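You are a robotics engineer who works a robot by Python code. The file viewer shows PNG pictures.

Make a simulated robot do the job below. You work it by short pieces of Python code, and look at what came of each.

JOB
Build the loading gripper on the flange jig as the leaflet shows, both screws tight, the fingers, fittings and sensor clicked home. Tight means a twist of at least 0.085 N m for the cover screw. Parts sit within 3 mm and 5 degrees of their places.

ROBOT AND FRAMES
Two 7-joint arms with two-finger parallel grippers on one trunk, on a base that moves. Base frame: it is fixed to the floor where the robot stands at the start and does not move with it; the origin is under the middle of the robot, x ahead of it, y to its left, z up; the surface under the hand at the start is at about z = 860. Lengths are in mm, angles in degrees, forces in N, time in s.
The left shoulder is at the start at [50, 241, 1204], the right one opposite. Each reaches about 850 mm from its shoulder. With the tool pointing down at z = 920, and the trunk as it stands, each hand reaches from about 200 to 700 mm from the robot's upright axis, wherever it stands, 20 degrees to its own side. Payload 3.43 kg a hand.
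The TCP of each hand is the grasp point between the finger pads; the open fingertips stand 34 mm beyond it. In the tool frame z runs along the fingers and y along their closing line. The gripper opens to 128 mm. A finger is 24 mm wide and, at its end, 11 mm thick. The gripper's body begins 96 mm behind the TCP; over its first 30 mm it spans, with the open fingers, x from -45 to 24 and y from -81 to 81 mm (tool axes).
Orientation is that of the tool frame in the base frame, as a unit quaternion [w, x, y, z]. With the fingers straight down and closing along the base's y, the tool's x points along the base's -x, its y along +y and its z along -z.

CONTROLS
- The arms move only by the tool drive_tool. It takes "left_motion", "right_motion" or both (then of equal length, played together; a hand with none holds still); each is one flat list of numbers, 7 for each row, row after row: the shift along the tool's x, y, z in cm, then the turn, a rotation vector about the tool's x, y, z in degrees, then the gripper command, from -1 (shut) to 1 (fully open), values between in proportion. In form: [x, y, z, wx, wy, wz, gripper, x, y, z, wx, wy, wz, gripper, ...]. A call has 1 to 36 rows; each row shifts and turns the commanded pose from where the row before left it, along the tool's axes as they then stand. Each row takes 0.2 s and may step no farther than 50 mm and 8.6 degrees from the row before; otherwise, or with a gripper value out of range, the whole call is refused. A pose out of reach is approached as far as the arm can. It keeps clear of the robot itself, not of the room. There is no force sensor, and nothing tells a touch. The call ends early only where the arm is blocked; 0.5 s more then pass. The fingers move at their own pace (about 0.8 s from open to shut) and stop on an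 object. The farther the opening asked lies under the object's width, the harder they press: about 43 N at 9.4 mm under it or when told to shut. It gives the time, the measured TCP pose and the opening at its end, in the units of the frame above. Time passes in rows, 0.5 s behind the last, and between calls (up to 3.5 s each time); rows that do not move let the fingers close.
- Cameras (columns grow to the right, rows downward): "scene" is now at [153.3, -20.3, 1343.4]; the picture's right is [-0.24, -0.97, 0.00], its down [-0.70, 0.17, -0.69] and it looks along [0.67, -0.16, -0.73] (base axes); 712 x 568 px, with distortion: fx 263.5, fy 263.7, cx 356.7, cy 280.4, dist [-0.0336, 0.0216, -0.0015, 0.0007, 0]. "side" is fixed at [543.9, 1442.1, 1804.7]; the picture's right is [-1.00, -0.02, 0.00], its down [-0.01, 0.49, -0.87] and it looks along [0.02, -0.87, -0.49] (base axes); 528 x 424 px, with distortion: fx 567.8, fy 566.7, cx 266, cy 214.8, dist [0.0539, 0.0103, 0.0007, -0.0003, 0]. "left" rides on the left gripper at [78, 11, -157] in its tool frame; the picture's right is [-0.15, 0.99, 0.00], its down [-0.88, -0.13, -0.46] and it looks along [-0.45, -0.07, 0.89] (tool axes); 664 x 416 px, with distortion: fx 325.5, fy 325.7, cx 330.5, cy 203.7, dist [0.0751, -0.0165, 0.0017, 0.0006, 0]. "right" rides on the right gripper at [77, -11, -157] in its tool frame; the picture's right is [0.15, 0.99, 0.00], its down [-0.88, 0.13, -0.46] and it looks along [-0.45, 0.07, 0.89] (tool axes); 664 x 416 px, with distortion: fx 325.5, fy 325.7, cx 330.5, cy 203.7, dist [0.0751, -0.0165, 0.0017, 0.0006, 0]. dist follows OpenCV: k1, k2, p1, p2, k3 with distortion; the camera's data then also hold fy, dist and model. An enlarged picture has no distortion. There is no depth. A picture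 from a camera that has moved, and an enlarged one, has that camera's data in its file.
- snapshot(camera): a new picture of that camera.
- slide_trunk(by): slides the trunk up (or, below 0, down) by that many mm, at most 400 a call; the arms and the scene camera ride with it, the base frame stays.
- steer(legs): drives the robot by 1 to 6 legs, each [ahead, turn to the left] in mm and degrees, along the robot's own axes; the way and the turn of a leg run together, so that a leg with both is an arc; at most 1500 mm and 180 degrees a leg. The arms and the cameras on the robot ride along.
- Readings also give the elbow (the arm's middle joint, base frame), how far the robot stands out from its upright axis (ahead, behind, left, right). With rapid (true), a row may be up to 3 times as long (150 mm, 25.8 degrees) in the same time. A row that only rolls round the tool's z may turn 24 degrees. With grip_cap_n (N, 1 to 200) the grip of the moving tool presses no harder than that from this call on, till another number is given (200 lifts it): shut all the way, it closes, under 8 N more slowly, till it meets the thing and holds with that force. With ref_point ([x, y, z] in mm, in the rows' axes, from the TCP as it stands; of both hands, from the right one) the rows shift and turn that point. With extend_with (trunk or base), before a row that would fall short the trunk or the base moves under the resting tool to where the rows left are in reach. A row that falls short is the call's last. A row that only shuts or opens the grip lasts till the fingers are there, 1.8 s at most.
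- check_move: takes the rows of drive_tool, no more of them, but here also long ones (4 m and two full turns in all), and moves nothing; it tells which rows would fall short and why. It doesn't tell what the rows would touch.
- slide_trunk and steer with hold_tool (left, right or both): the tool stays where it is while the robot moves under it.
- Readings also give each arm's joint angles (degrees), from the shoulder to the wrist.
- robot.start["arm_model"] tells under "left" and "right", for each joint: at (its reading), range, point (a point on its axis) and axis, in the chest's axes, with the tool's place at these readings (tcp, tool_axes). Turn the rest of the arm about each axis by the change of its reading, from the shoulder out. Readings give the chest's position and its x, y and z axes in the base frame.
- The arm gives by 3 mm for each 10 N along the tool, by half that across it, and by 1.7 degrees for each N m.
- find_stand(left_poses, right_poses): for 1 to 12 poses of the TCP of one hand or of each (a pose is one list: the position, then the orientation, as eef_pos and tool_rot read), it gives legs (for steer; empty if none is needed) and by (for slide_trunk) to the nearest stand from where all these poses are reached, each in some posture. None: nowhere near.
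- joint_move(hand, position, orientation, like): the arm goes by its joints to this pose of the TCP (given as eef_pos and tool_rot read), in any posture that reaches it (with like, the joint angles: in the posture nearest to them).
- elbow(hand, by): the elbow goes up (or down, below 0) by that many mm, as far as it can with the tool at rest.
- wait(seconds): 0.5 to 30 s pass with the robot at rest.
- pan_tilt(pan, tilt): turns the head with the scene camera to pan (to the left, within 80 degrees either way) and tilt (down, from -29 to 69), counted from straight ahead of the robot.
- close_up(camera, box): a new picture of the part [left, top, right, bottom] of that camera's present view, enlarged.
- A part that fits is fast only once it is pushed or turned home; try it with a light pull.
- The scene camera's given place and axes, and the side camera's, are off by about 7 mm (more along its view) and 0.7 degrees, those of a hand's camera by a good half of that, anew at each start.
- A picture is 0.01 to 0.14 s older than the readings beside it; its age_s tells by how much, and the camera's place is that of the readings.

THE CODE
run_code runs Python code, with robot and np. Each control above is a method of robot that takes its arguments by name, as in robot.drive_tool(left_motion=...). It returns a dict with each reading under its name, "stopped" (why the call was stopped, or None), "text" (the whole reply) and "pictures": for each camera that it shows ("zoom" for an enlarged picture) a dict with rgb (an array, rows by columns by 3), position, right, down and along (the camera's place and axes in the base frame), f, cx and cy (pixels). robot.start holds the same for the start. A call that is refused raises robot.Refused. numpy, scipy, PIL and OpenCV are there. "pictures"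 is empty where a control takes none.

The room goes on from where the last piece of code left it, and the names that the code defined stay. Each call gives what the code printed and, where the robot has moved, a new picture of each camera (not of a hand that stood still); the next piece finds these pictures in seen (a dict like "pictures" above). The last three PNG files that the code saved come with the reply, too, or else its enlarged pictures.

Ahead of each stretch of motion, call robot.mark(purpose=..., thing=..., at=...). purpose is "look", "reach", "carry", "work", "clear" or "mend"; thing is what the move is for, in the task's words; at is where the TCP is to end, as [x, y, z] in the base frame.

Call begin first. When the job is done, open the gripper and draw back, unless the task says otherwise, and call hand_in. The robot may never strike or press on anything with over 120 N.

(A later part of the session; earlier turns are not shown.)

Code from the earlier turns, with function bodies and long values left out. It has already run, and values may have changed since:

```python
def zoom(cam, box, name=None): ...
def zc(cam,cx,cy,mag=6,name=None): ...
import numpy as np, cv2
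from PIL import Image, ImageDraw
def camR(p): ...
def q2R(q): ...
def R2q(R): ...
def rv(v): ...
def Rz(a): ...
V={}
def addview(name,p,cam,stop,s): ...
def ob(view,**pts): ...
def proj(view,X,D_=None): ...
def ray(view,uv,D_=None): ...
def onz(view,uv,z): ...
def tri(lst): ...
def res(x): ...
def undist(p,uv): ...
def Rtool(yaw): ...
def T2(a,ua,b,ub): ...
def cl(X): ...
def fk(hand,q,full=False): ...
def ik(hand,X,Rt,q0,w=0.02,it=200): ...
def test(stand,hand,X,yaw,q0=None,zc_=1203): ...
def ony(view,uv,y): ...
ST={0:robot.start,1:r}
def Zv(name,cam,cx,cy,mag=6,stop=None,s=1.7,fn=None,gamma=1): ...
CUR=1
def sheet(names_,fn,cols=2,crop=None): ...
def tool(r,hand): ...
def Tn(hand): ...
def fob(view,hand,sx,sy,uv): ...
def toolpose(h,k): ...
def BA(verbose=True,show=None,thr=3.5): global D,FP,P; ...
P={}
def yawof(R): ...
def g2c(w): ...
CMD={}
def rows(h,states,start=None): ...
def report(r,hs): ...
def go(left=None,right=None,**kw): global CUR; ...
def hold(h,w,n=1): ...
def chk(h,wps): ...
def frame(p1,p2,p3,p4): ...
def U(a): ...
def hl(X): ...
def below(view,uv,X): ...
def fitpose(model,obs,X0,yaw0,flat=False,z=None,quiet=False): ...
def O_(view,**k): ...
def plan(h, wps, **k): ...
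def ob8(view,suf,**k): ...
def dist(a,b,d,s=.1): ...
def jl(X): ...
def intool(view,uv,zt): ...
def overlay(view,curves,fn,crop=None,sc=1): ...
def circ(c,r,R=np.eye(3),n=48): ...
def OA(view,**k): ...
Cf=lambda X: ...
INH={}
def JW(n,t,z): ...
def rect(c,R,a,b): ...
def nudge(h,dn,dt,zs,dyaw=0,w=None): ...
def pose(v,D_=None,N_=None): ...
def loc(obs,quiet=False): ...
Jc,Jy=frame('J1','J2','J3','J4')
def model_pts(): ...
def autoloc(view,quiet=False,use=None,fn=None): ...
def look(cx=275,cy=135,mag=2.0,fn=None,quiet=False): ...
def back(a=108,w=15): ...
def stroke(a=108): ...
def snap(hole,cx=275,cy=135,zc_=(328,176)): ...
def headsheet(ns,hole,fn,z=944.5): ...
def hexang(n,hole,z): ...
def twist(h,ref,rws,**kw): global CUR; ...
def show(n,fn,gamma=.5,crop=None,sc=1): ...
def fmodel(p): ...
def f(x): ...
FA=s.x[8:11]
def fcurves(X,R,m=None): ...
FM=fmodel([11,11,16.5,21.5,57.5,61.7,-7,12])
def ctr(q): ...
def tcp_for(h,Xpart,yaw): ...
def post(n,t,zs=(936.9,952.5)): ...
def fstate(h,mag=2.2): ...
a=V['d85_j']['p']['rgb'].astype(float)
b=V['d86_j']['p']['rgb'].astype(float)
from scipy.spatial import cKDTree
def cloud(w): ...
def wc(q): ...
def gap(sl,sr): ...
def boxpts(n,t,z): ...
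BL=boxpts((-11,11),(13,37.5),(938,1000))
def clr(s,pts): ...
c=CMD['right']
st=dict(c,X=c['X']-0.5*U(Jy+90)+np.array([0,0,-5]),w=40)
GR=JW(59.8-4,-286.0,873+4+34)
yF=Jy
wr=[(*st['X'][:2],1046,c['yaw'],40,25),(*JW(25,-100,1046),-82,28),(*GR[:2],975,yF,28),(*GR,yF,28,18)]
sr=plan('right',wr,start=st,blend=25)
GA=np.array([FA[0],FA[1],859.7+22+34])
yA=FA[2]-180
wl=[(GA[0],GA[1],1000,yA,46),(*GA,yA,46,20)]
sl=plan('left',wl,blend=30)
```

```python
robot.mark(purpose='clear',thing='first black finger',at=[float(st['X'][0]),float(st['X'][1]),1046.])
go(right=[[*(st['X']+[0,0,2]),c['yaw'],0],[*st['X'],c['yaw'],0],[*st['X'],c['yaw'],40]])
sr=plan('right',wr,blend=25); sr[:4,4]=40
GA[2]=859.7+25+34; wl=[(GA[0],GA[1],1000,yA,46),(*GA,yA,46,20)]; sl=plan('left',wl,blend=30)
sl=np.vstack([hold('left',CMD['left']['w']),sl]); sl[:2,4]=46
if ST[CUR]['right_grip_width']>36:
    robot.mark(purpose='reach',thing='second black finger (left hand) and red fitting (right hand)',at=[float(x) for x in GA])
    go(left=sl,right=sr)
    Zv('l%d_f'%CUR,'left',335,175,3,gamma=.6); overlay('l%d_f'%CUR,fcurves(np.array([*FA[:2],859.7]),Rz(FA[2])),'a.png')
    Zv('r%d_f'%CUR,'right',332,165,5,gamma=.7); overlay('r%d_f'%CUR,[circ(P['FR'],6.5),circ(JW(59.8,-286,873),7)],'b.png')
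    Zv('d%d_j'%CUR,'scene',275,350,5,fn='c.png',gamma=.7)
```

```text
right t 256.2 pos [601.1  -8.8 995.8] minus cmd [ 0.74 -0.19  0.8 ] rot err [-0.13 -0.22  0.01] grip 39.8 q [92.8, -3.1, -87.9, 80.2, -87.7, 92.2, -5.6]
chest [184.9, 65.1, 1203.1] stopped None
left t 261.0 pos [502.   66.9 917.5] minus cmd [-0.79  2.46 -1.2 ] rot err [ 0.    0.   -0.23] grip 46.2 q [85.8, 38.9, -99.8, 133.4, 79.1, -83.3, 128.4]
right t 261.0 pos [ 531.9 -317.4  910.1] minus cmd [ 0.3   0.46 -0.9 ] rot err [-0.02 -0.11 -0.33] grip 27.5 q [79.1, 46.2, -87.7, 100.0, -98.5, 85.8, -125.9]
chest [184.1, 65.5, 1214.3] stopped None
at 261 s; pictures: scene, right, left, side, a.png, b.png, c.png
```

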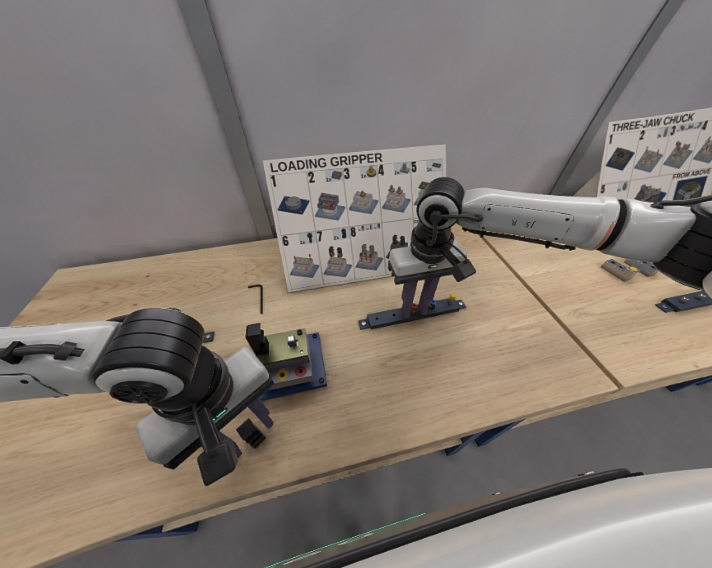

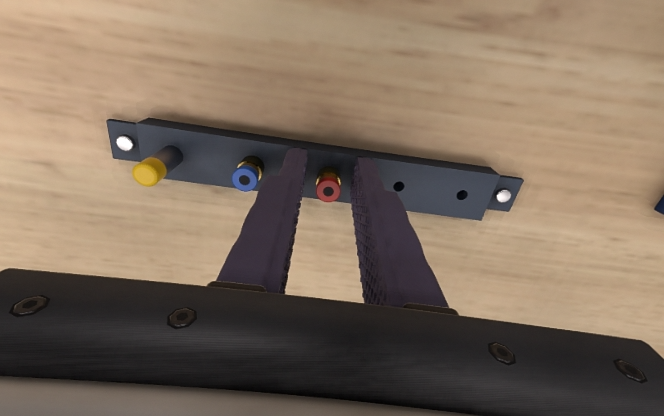

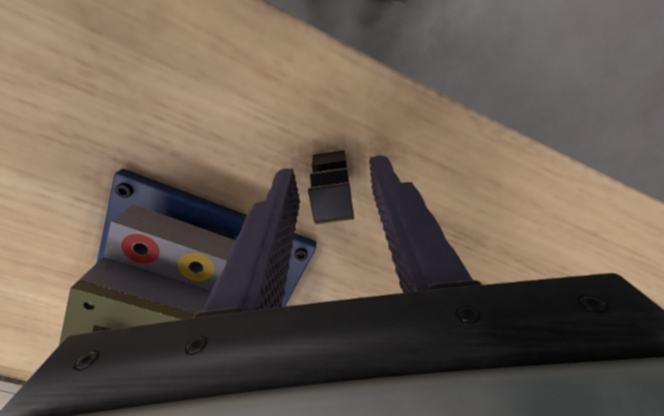

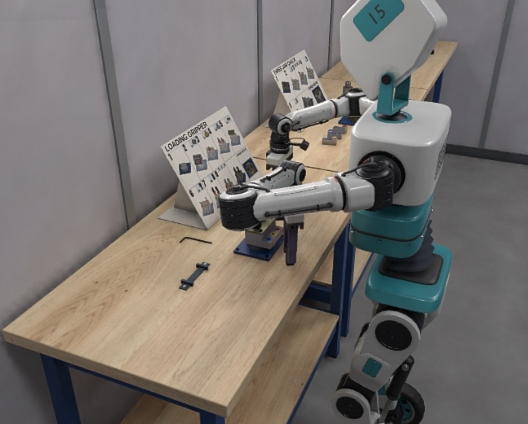

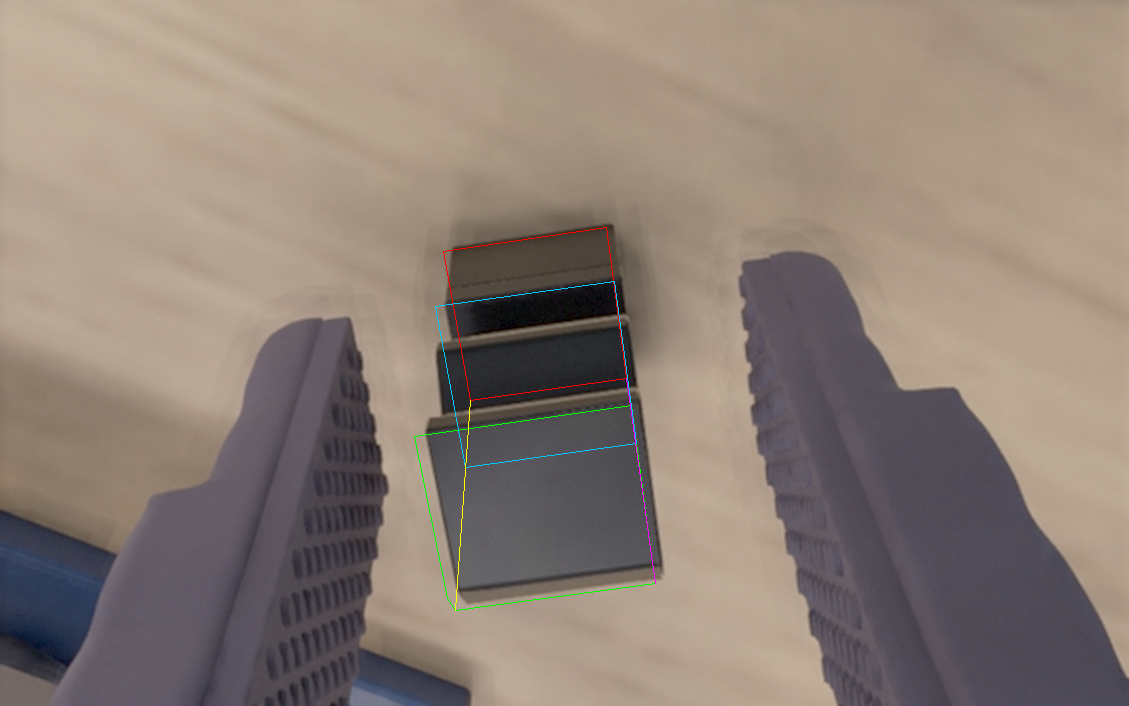

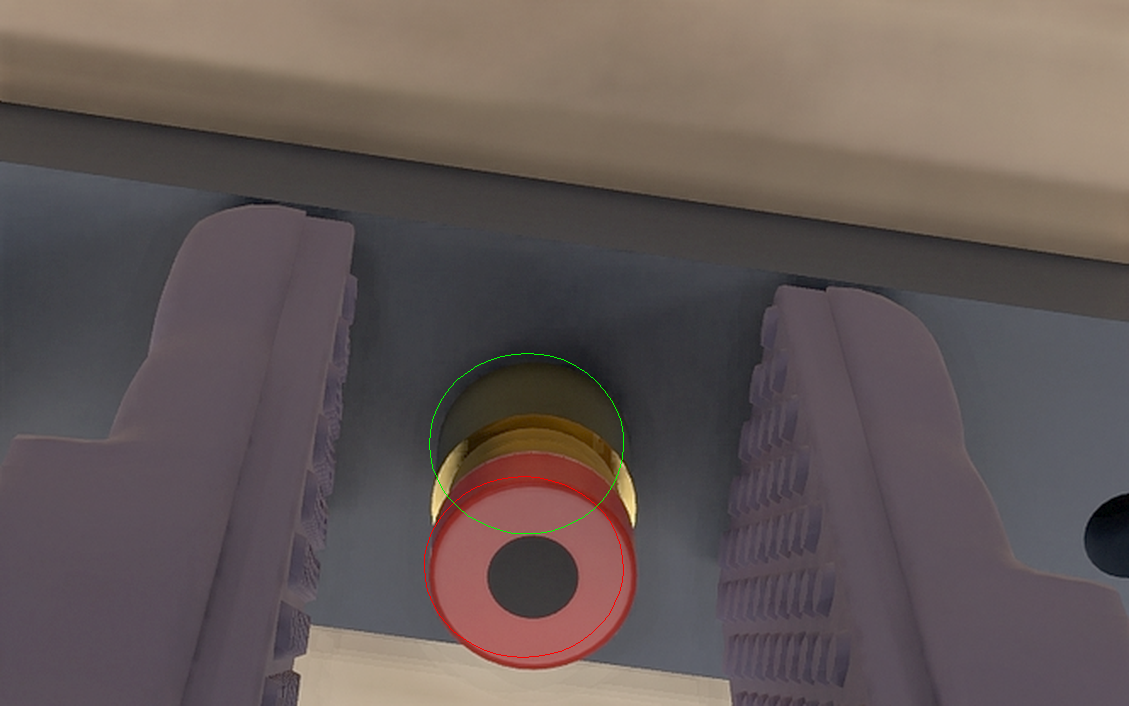

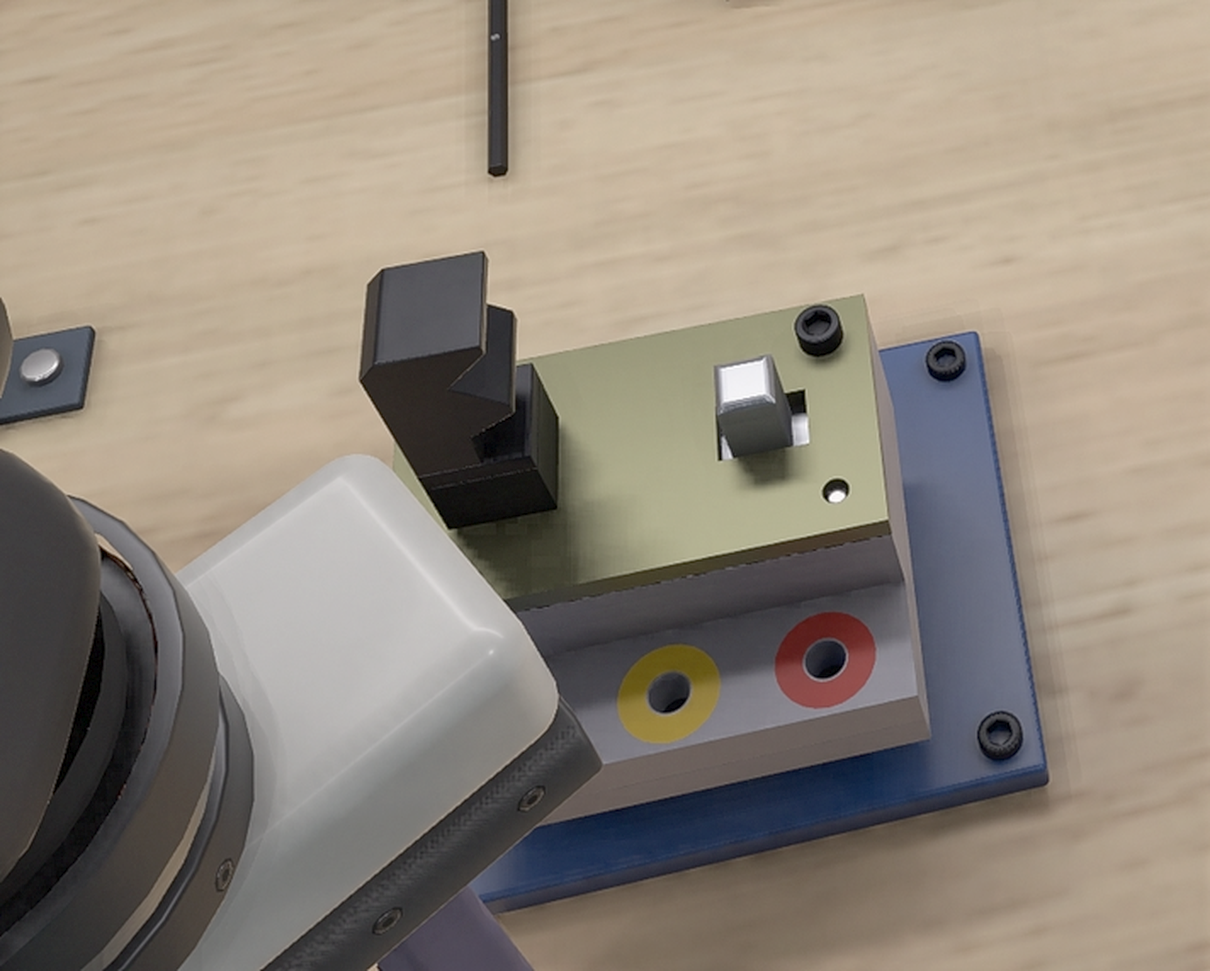

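```python
o=O_('l88_f',bfp=(451,247),bfm=(614,224),tfp=(426,433),tfm=(640,403),cbp=(467,601),cbm=(663,574))
Xf,Rf,yf=fitpose(FM,o,np.array([*FA[:2],859.7]),FA[2],flat=True)
X,R=toolpose('left',CUR); dl=R.T@(Xf-X); print('in tool',dl,'yaw diff',(yf-180-yawof(R)+180)%360-180); Rl=R
X,R=toolpose('right',CUR); Xt=onz('r88_f',(533,577),894.2); dr=R.T@(Xt-X); print('red top',jl(Xt),'in tool',dr); Rr_=R
overlay('r88_f',[circ(Xt,6.75),circ([*Xt[:2],873],7),circ([*Xt[:2],883],7),circ([*Xt[:2],889.2],6.75),circ(Xt,3)],'a.png',(380,320,700,700),2.5)
cl=CMD['left']; Tl=cl['X']+Rl[:,1]*dl[1]*.85; cr=CMD['right']; Tr=cr['X']+Rr_[:,1]*dr[1]*.85
print(Tl-cl['X'],Tr-cr['X'])
```

```text
fit [503.34  65.52 856.98] tilt [0. 0.] yaw 190.88 res [ 1.1  2.2 -1.   1.2  0.2 -2.3 -0.  -2.9 -1.   1.4  0.7  1.4]
in tool [-1.07 -1.6  60.52] yaw diff 0.43745404159994905
red top [  60.3  -285.35  894.2 ] in tool [-4.37  0.13 15.91]
[ 0.25 -1.34  0.  ] [0.04 0.1  0.  ]
at 261 s; pictures: a.png
```

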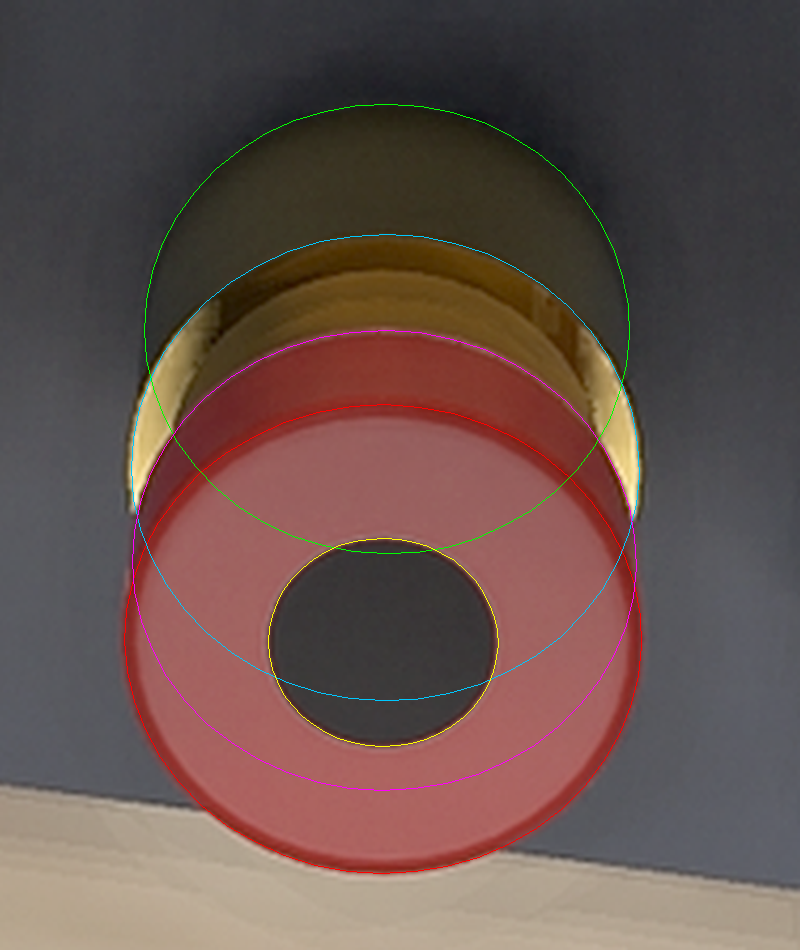

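```python
go(left=[[*Tl[:2],cl['X'][2],cl['yaw'],46],[*Tl[:2],cl['X'][2],cl['yaw'],0]],right=[[*cr['X'],cr['yaw'],28],[*cr['X'],cr['yaw'],0]])
Zv('l%d_f'%CUR,'left',335,180,4,gamma=.6,fn='a.png'); Zv('r%d_f'%CUR,'right',332,175,6,gamma=.7,fn='b.png')
```

```text
left t 262.1 pos [502.9  63.8 918. ] minus cmd [-0.14  0.7  -0.7 ] rot err [ 0.    0.   -0.23] grip 21.6 q [85.9, 38.6, -99.7, 133.2, 79.2, -83.4, 128.4]
right t 262.1 pos [ 531.9 -317.3  910. ] minus cmd [ 0.3   0.56 -1.  ] rot err [-0.02 -0.11 -0.33] grip 12.3 q [79.1, 46.2, -87.7, 100.0, -98.5, 85.7, -125.9]
chest [184.2, 65.6, 1214.3] stopped None
at 262 s; pictures: scene, right, left, side, a.png, b.png
```

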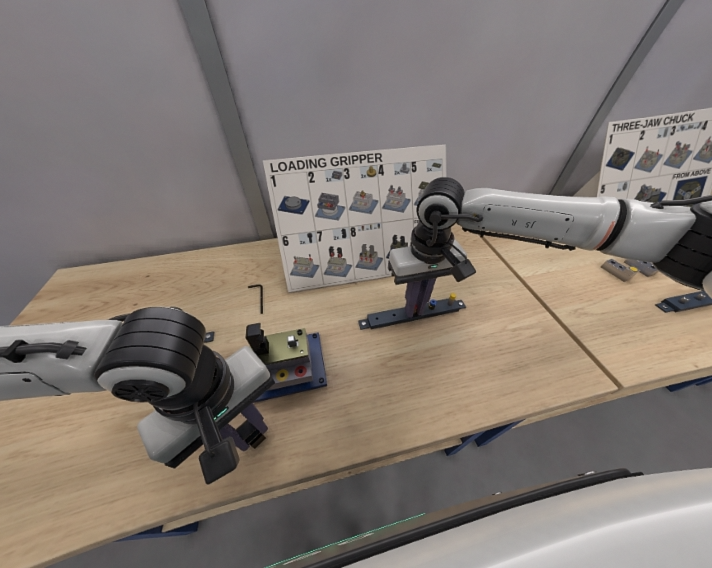

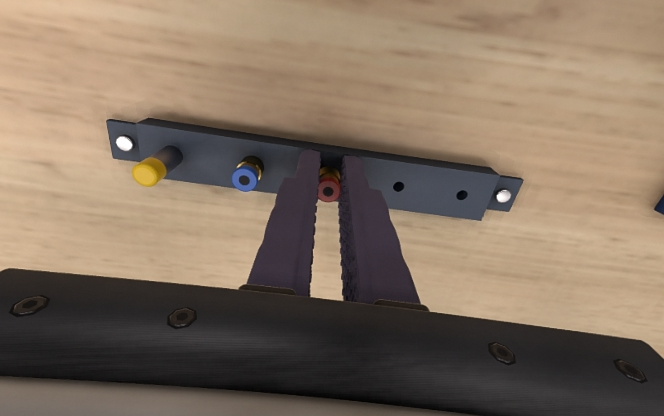

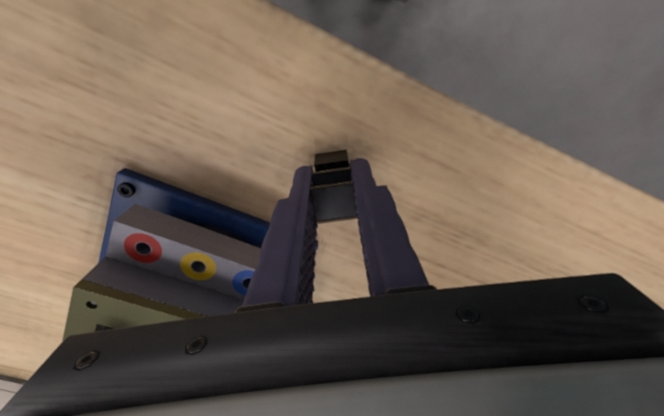

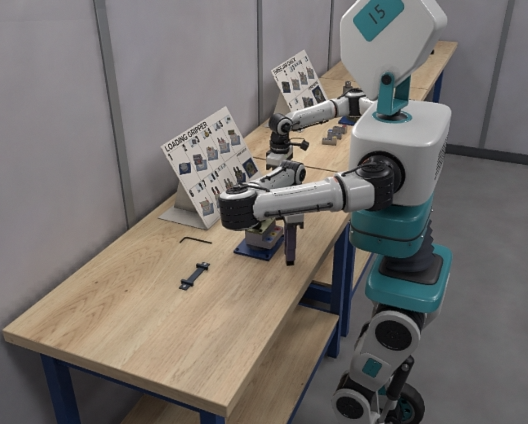

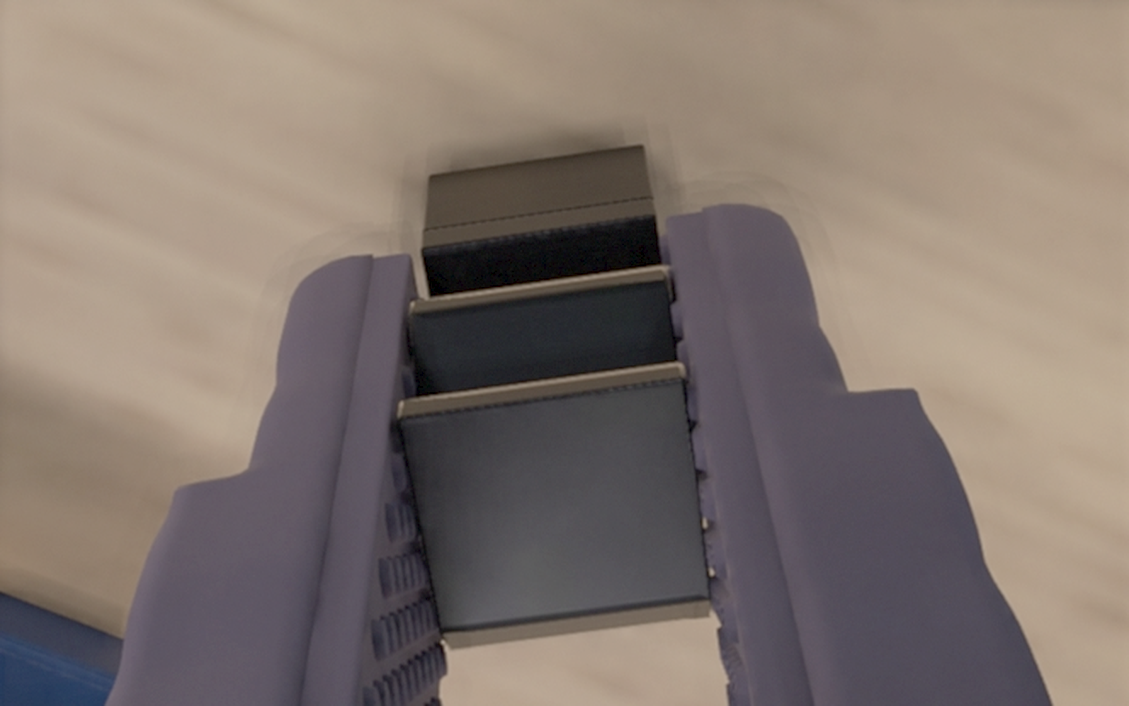

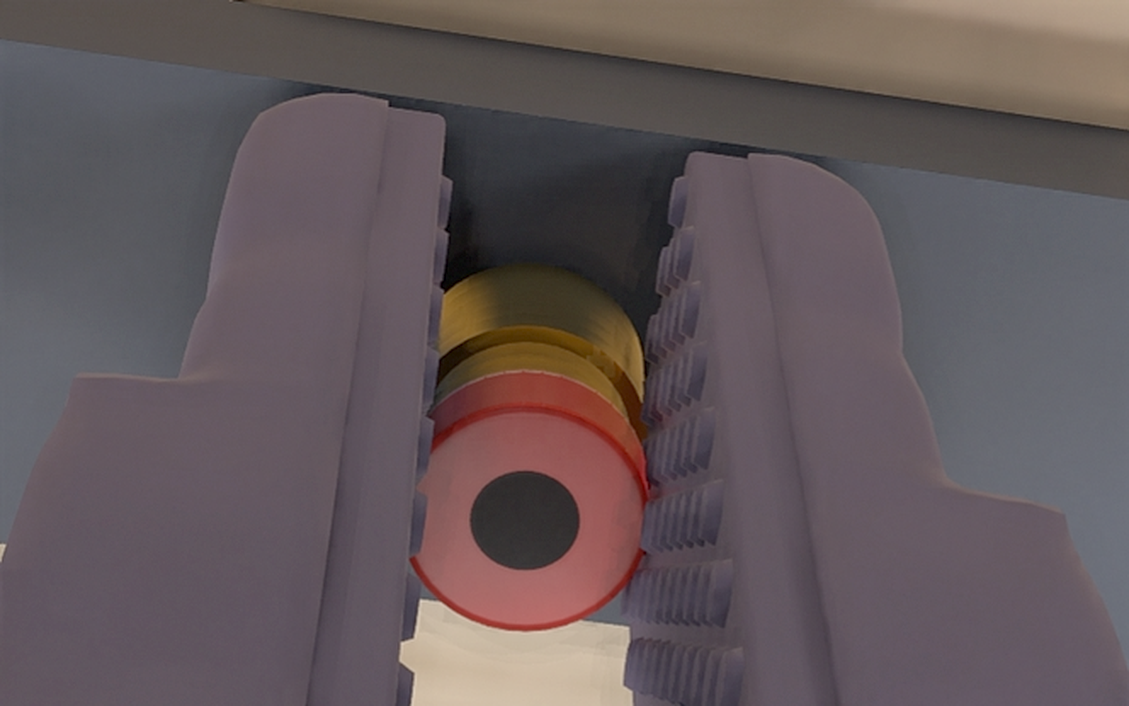

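```python
Zv('l89_h','left',190,240,2.5,gamma=.8); autoloc('l89_h',use='RYB')
o=O_('l89_f',bfp=(429,175),bfm=(644,144),tfp=(398,419),tfm=(685,378),cbp=(450,647),cbm=(712,615),**{'1fp':(425,230),'1fm':(652,197),'2fp':(422,249),'2fm':(655,215)})
X,R=toolpose('left',CUR)
for kw in (dict(),dict(flat=True),dict(flat=True,z=859.7)):
    Xf,Rf,yf=fitpose(FM,o,np.array([*FA[:2],859.7]),FA[2],**kw); print('   in tool',R.T@(Xf-X),'yaw diff',(yf-yawof(R))%360-180)
INH['left']=(R.T@(Xf-X),R.T@Rf)
yawT=Jy-90-0.2
T=tcp_for('left',JW(-.1,-25.5,954.5+9),yawT)-np.array([-.5,1.2,0]); c=CMD['left']
wl=[(c['X'][0],c['X'][1],c['X'][2]+75,c['yaw']-10,0,30),(*JW(-72,-15,T[2]+8),-68,0),(T[0],T[1],T[2]+8,yawT,0,30),(*T,yawT,0,8)]
chk('left',wl); sl=plan('left',wl,blend=30)
print(np.round([[*jl(q[:3])[:2],q[2]-59,q[3]] for q in sl],1)); s2=sl.copy(); s2[:,4]=22
print(clr(s2,BL)); print(gap(s2,hold('right',14)))
```

```text
auto l89_h [-0.61  0.51 -1.72 -0.49 -0.54  0.32] n {'R': 40, 'Y': 40, 'B': 21, 'c': 0, 'H': 0} med 0.04
fit [503.38  63.88 855.98] tilt [-0.42 -0.25] yaw 190.92 res [ 0.3  0.1  0.2  0.1  0.7 -0.3 -0.8  1.4 -0.8  0.4  1.  -2.2 -1.9  0.3  1.2  0.5 -0.9 -0.4  1.1  0.2]
   in tool [-0.53 -0.01 60.3 ] yaw diff 0.16280503754973097
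fit [503.39  64.19 855.57] tilt [0. 0.] yaw 191.26 res [ 3.  -0.5  2.4 -1.1 -1.7  1.2 -4.2  2.5 -1.2  0.4 -0.3 -2.4 -0.3  0.2  2.2 -0.2  0.4 -0.4  1.7 -0.4]
   in tool [-0.59  0.29 60.71] yaw diff 0.49878907892238544
fit [501.65  64.09 859.7 ] tilt [0. 0.] yaw 191.29 res [ 0.6 -3.8  4.3 -5.2 -5.9  3.4 -0.7  3.4 -3.6  8.   3.9  4.3 -3.  -2.2  4.4 -3.5 -2.5 -2.4  4.1 -3.3]
   in tool [ 1.1   0.48 56.57] yaw diff 0.5309591788179375
every row is in reach
[[-116.5   55.   871.9    9. ]
 [-116.5   55.   897.5    5.6]
 [-115.1   52.8  921.3    0.4]
 [-112.1   48.   931.9   -5.3]
 [-108.6   42.6  938.5  -11.1]
 [-105.    37.   943.1  -16.9]
 [-101.3   31.1  946.4  -22.7]
 [ -96.6   23.7  950.1  -30. ]
 [ -91.3   15.4  954.1  -38.2]
 [ -86.8    8.2  957.7  -45.2]
 [ -82.7    2.5  960.4  -51. ]
 [ -78.    -2.7  962.8  -56.8]
 [ -72.7   -7.4  964.9  -62.6]
 [ -66.6  -11.5  966.6  -68.4]
 [ -59.7  -15.   967.9  -74.2]
 [ -52.   -17.9  968.7  -80. ]
 [ -43.2  -20.   969.1  -85.8]
 [ -33.9  -21.6  969.1  -91.6]
 [ -24.5  -23.2  969.1  -97.4]
 [ -15.1  -24.8  969.1 -103.2]
 [  -6.   -26.4  969.1 -108.8]
 [  -0.2  -27.4  967.7 -112.4]
 [   0.3  -27.5  961.1 -112.7]]
[35. 60. 78. 78. 78. 78. 77. 70. 59. 51. 45. 39. 33. 29. 28. 26. 22. 17. 19. 22. 26. 28. 28.]
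[178. 178. 173. 163. 155. 149. 145. 142. 142. 145. 147. 145. 145. 146. 149. 147. 143. 138. 133. 129. 124. 121. 118.]
at 262 s; pictures: scene, side, 407_zoom.png
```

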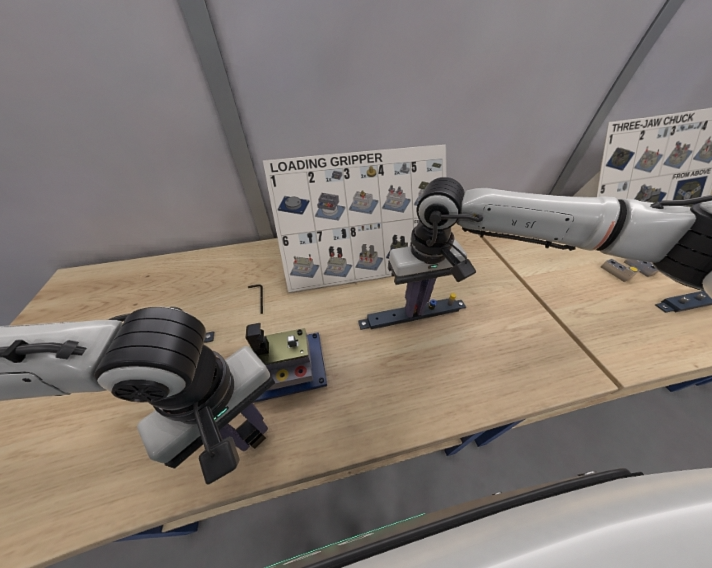

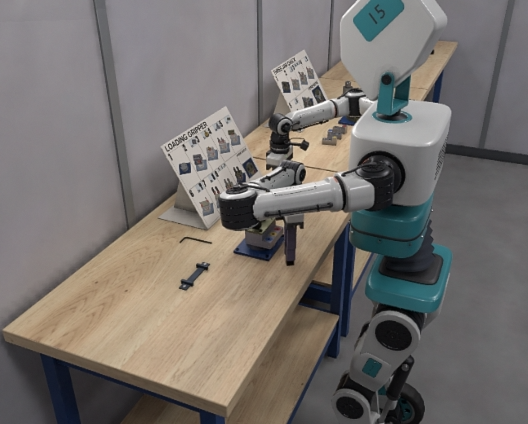

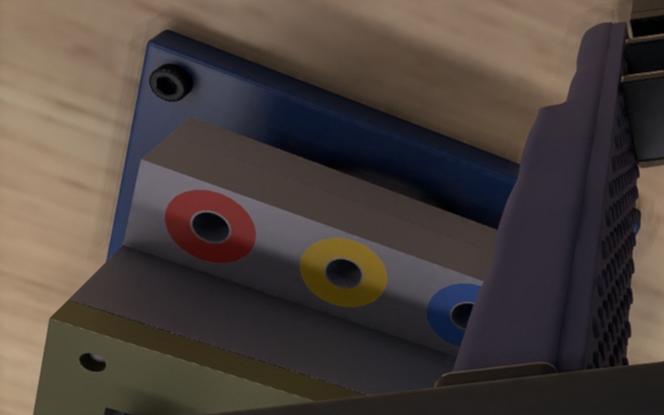

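```python
Xf,Rf,yf=fitpose(FM,o,np.array([*FA[:2],859.7]),FA[2],z=X[2]-58.3); INH['left']=(R.T@(Xf-X)*[1,0,1],Rz(0)@R.T@Rz(yawof(R)+180.2)); print(INH['left'])
T=tcp_for('left',JW(-.1,-25.5,954.5+9),yawT)-np.array([-.5,1.2,0])
wl=[(c['X'][0],c['X'][1],c['X'][2]+75,c['yaw']-22,0,30),(*JW(-74,-18,T[2]+7),-74,0),(T[0],T[1],T[2]+7,yawT,0,30),(*T,yawT,0,8)]
sl=plan('left',wl,blend=22); s2=sl.copy(); s2[:,4]=22
print(np.round([[*jl(q[:3])[:2],q[2]-58.3,q[3]] for q in sl],1)); cc=clr(s2,BL); print(cc)
if cc.min()>14:
    robot.mark(purpose='carry',thing='second black finger',at=[float(T[0]),float(T[1]),float(T[2]-25)])
    go(left=sl)
    Xf,Rf=fstate('left'); V['l%d_h'%CUR]['im'].save('a.png')
```

```text
fit [502.75  63.86 857.98] tilt [-0.38 -0.57] yaw 190.93 res [-0.7  0.3  1.2  0.  -1.4 -1.4  0.8 -0.3 -2.2  3.2  2.9  0.2 -3.   0.1  2.3 -0.1 -2.1 -0.7  2.3 -0.5]
(array([ 0.08,  0.  , 58.3 ]), array([[ 1.  , -0.  , -0.01],
       [-0.  , -1.  , -0.01],
       [-0.01,  0.01, -1.  ]]))
[[-116.5   55.   868.5    8.3]
 [-116.5   55.   885.4    3.3]
 [-116.5   55.   905.1   -2.4]
 [-116.    54.1  922.6   -8.2]
 [-113.7   50.1  932.7  -14. ]
 [-110.5   44.7  939.1  -19.8]
 [-106.8   38.4  943.4  -25.6]
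 [-102.2   30.5  947.2  -32.3]
 [ -96.8   21.1  951.7  -40.4]
 [ -91.3   11.7  956.2  -48.5]
 [ -86.     2.6  960.6  -56.3]
 [ -81.7   -4.3  963.9  -62.3]
 [ -76.5  -10.1  966.6  -68.1]
 [ -70.   -14.9  968.7  -73.9]
 [ -61.9  -18.4  970.   -79.7]
 [ -51.8  -20.5  970.5  -85.5]
 [ -40.7  -21.8  970.5  -91.2]
 [ -29.5  -23.1  970.5  -97. ]
 [ -18.3  -24.3  970.5 -102.8]
 [  -7.3  -25.6  970.5 -108.5]
 [  -0.1  -26.4  969.8 -112.2]
 [   0.8  -26.5  963.5 -112.7]]
[33. 51. 71. 84. 85. 85. 83. 76. 64. 54. 46. 41. 37. 34. 32. 27. 21. 19. 22. 25. 27. 27.]
left t 267.0 pos [ 579.2  -56.1 1019.8] minus cmd [-1.    0.98 -2.  ] rot err [ 0.16 -0.03 -0.12] grip 21.6 q [93.1, 20.5, -84.7, 101.5, 94.1, -95.8, -9.2]
chest [184.7, 65.9, 1206.3] stopped None
auto l90_h [ 0.15  0.72  0.41 -0.38 -0.38  0.25] n {'R': 40, 'Y': 40, 'B': 40, 'c': 32, 'H': 14} med 0.09
finger [ -0.15 -25.22 961.91] yaw 0.13223850959661831 up [-0.02  0.    1.  ]
at 267 s; pictures: scene, left, side, b.png, c.png, a.png
```

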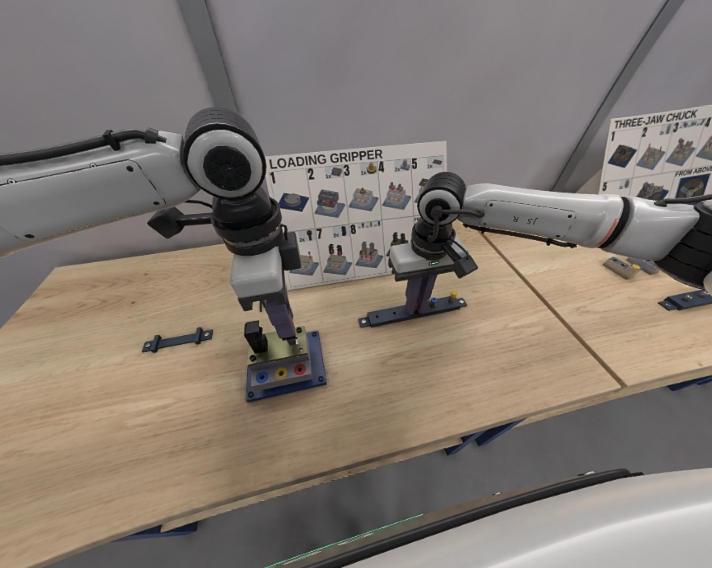

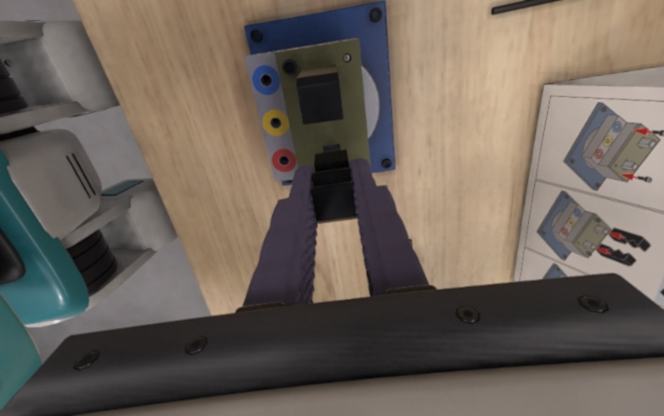

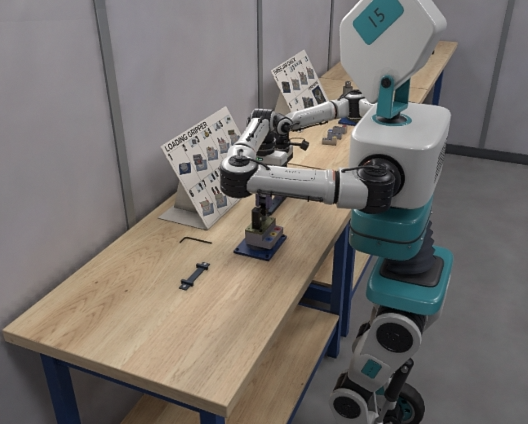

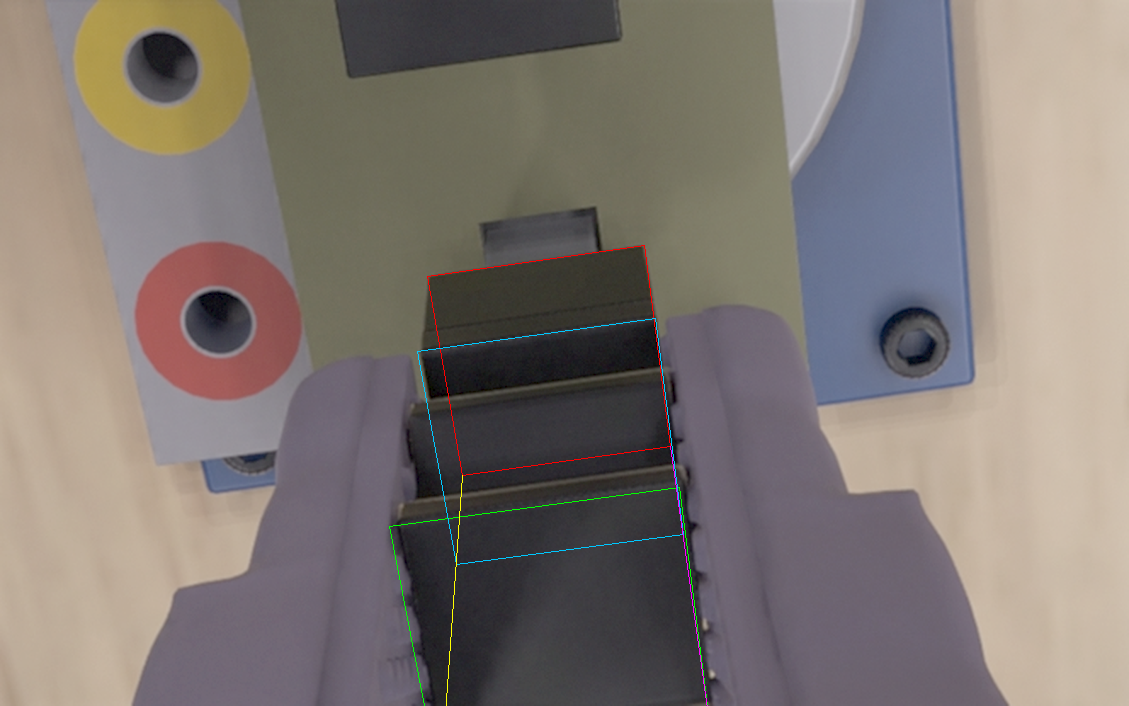

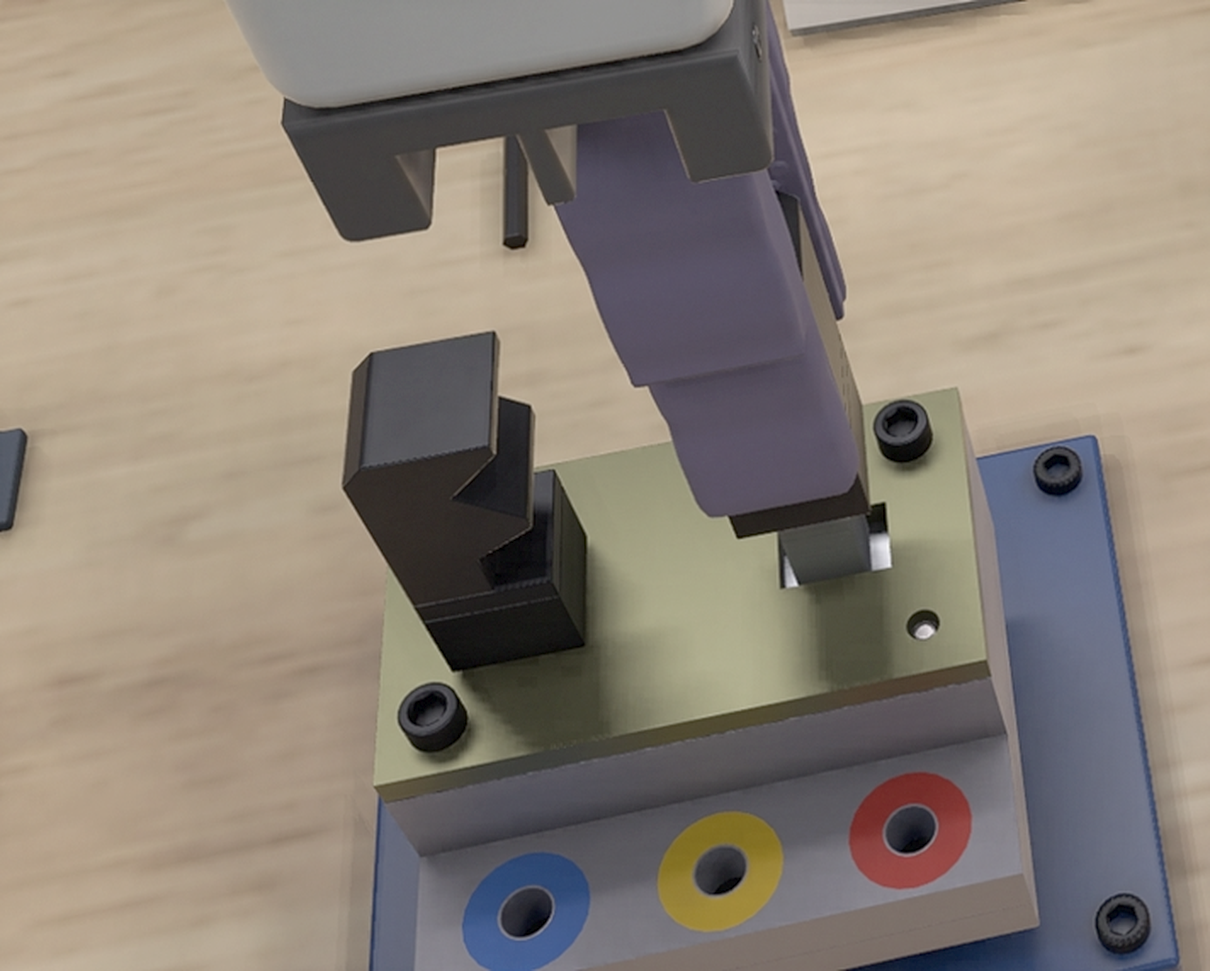

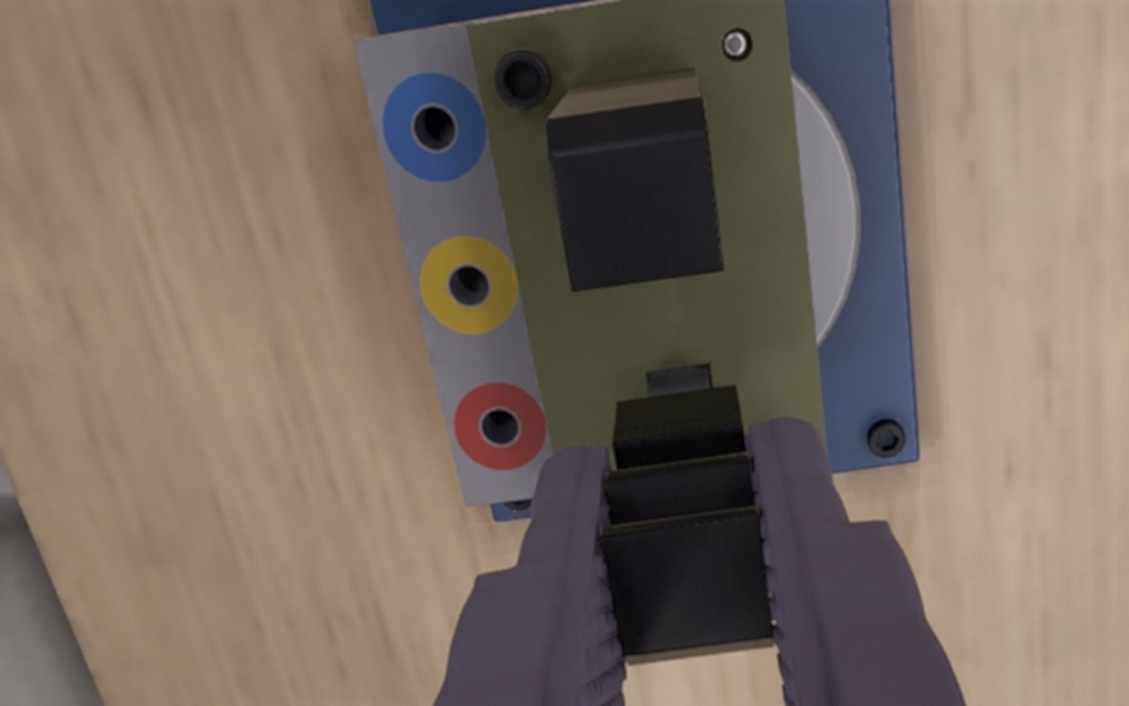

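```python
autoloc('d90_j')
# it faces +t, so its +y side is the side toward the robot
o=O_('l90_f',bfp=(429,276),bfm=(644,245),tfp=(398,520),tfm=(685,479))+O_('d90_j',bfp=(737,538),bbp=(869,513))
Xg,Rg,yg=fitpose(FM,o,Xf,Jy+90); print(jl(Xg),yg-(Jy+90),'in tool',toolpose('left',90)[1].T@(Xg-toolpose('left',90)[0]))
overlay('d90_j',fcurves(Xg,Rg)+post(-.2,-25.5)+fcurves(JW(0.1,25.8,938.3),Rz(Jy-90)),'a.png',(330,310,1000,780),1.8)
overlay('l90_f',post(-.2,-25.5),'b.png',(380,150,720,400),3)
```

```text
auto d90_j [ 0.6   4.12 -1.96  0.66 -0.08 -0.29] n {'R': 40, 'Y': 40, 'B': 32, 'c': 7, 'H': 11} med 0.05
fit [579.87 -55.4  962.1 ] tilt [-0.2  -0.46] yaw 67.51 res [-1.5 -0.5  1.  -0.7 -1.5 -0.6  1.6  0.7 -0.4  0.5  2.4 -1.1]
[ -0.13 -25.07 962.1 ] 0.029798304924412378 in tool [ 0.22  0.02 58.12]
at 267 s; pictures: a.png, b.png
```

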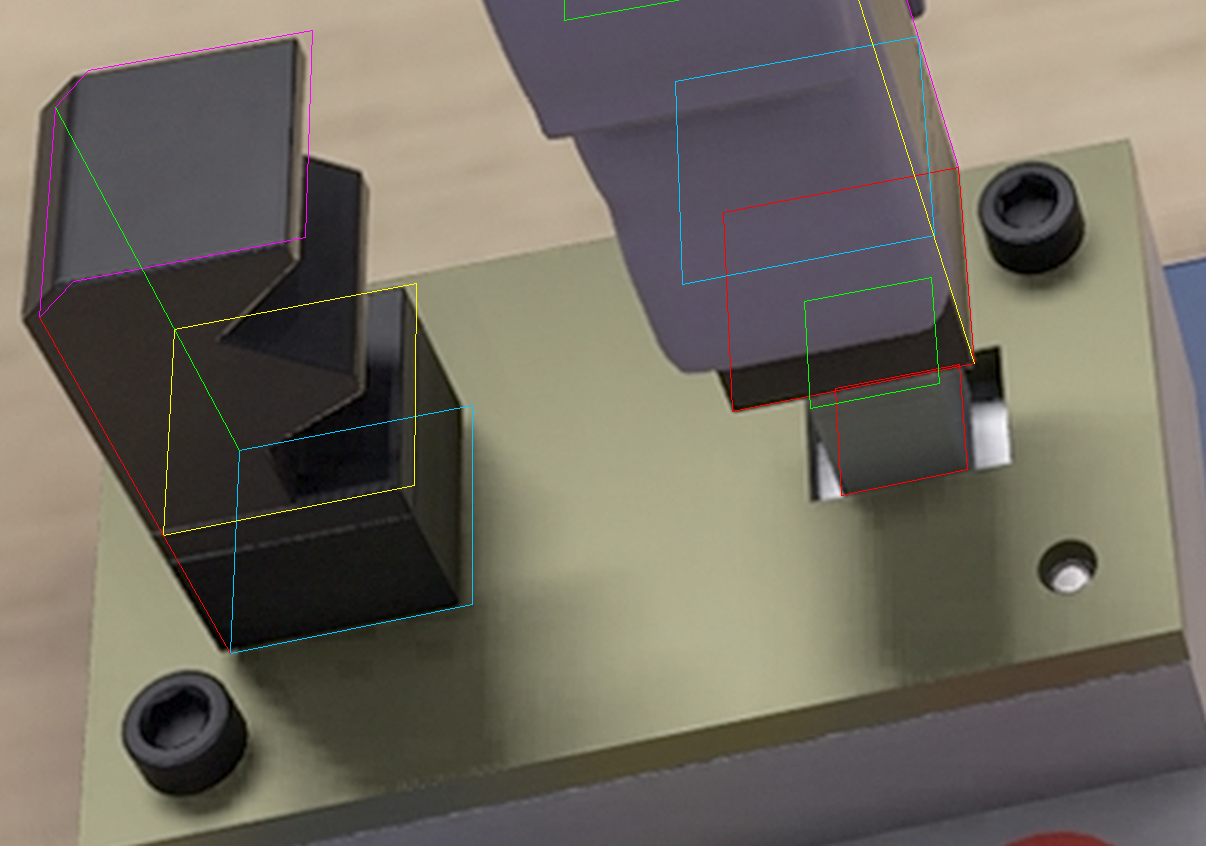

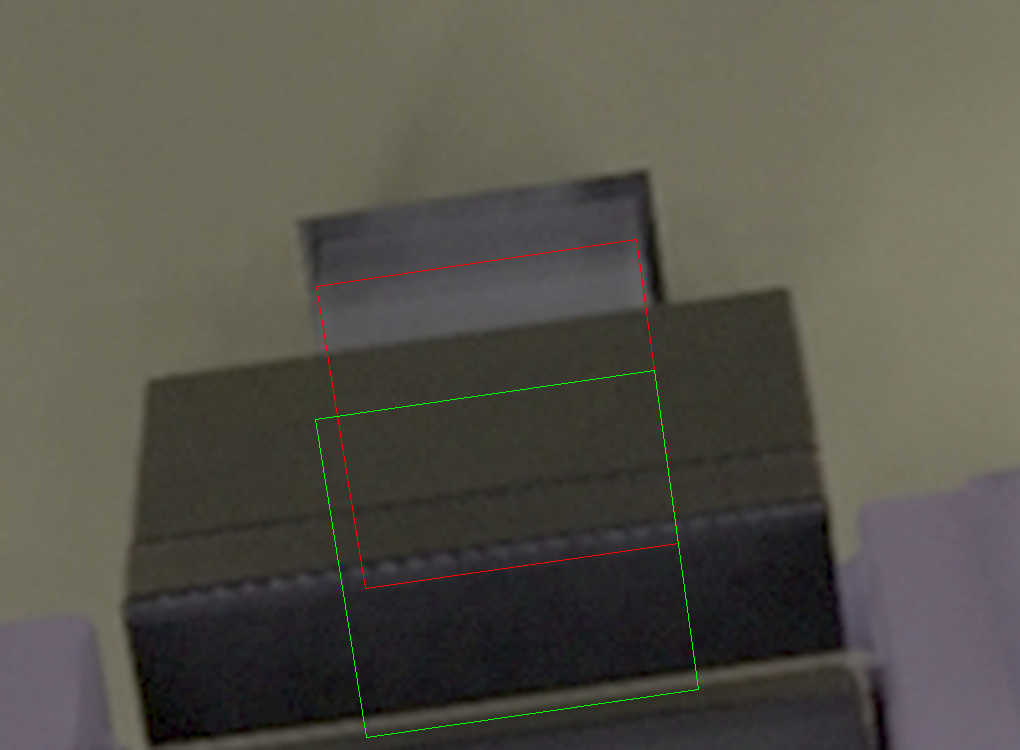

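```python
INH['left']=(np.array([.2,0,58.15]),toolpose('left',90)[1].T@Rg)
go(left=nudge('left',0,-0.6,[-1.5,-4,-6.5,-9,-11.5,-13.5]))
Xf,Rf=fstate('left')
```

```text
left t 268.5 pos [ 580.8  -57.3 1007.6] minus cmd [ 0.83  0.33 -0.7 ] rot err [ 0.    0.   -0.12] grip 21.6 q [92.3, 20.4, -86.2, 101.6, 93.0, -94.1, -9.0]
chest [185.2, 65.8, 1209.2] stopped None
auto l91_h [-1.95  0.47  1.05 -0.27 -0.41  0.37] n {'R': 38, 'Y': 40, 'B': 40, 'c': 33, 'H': 14} med 0.09
finger [ -0.03 -26.67 950.5 ] yaw 0.1513025423664658 up [-0.01  0.    1.  ]
at 269 s; pictures: scene, left, side, b.png, c.png
```

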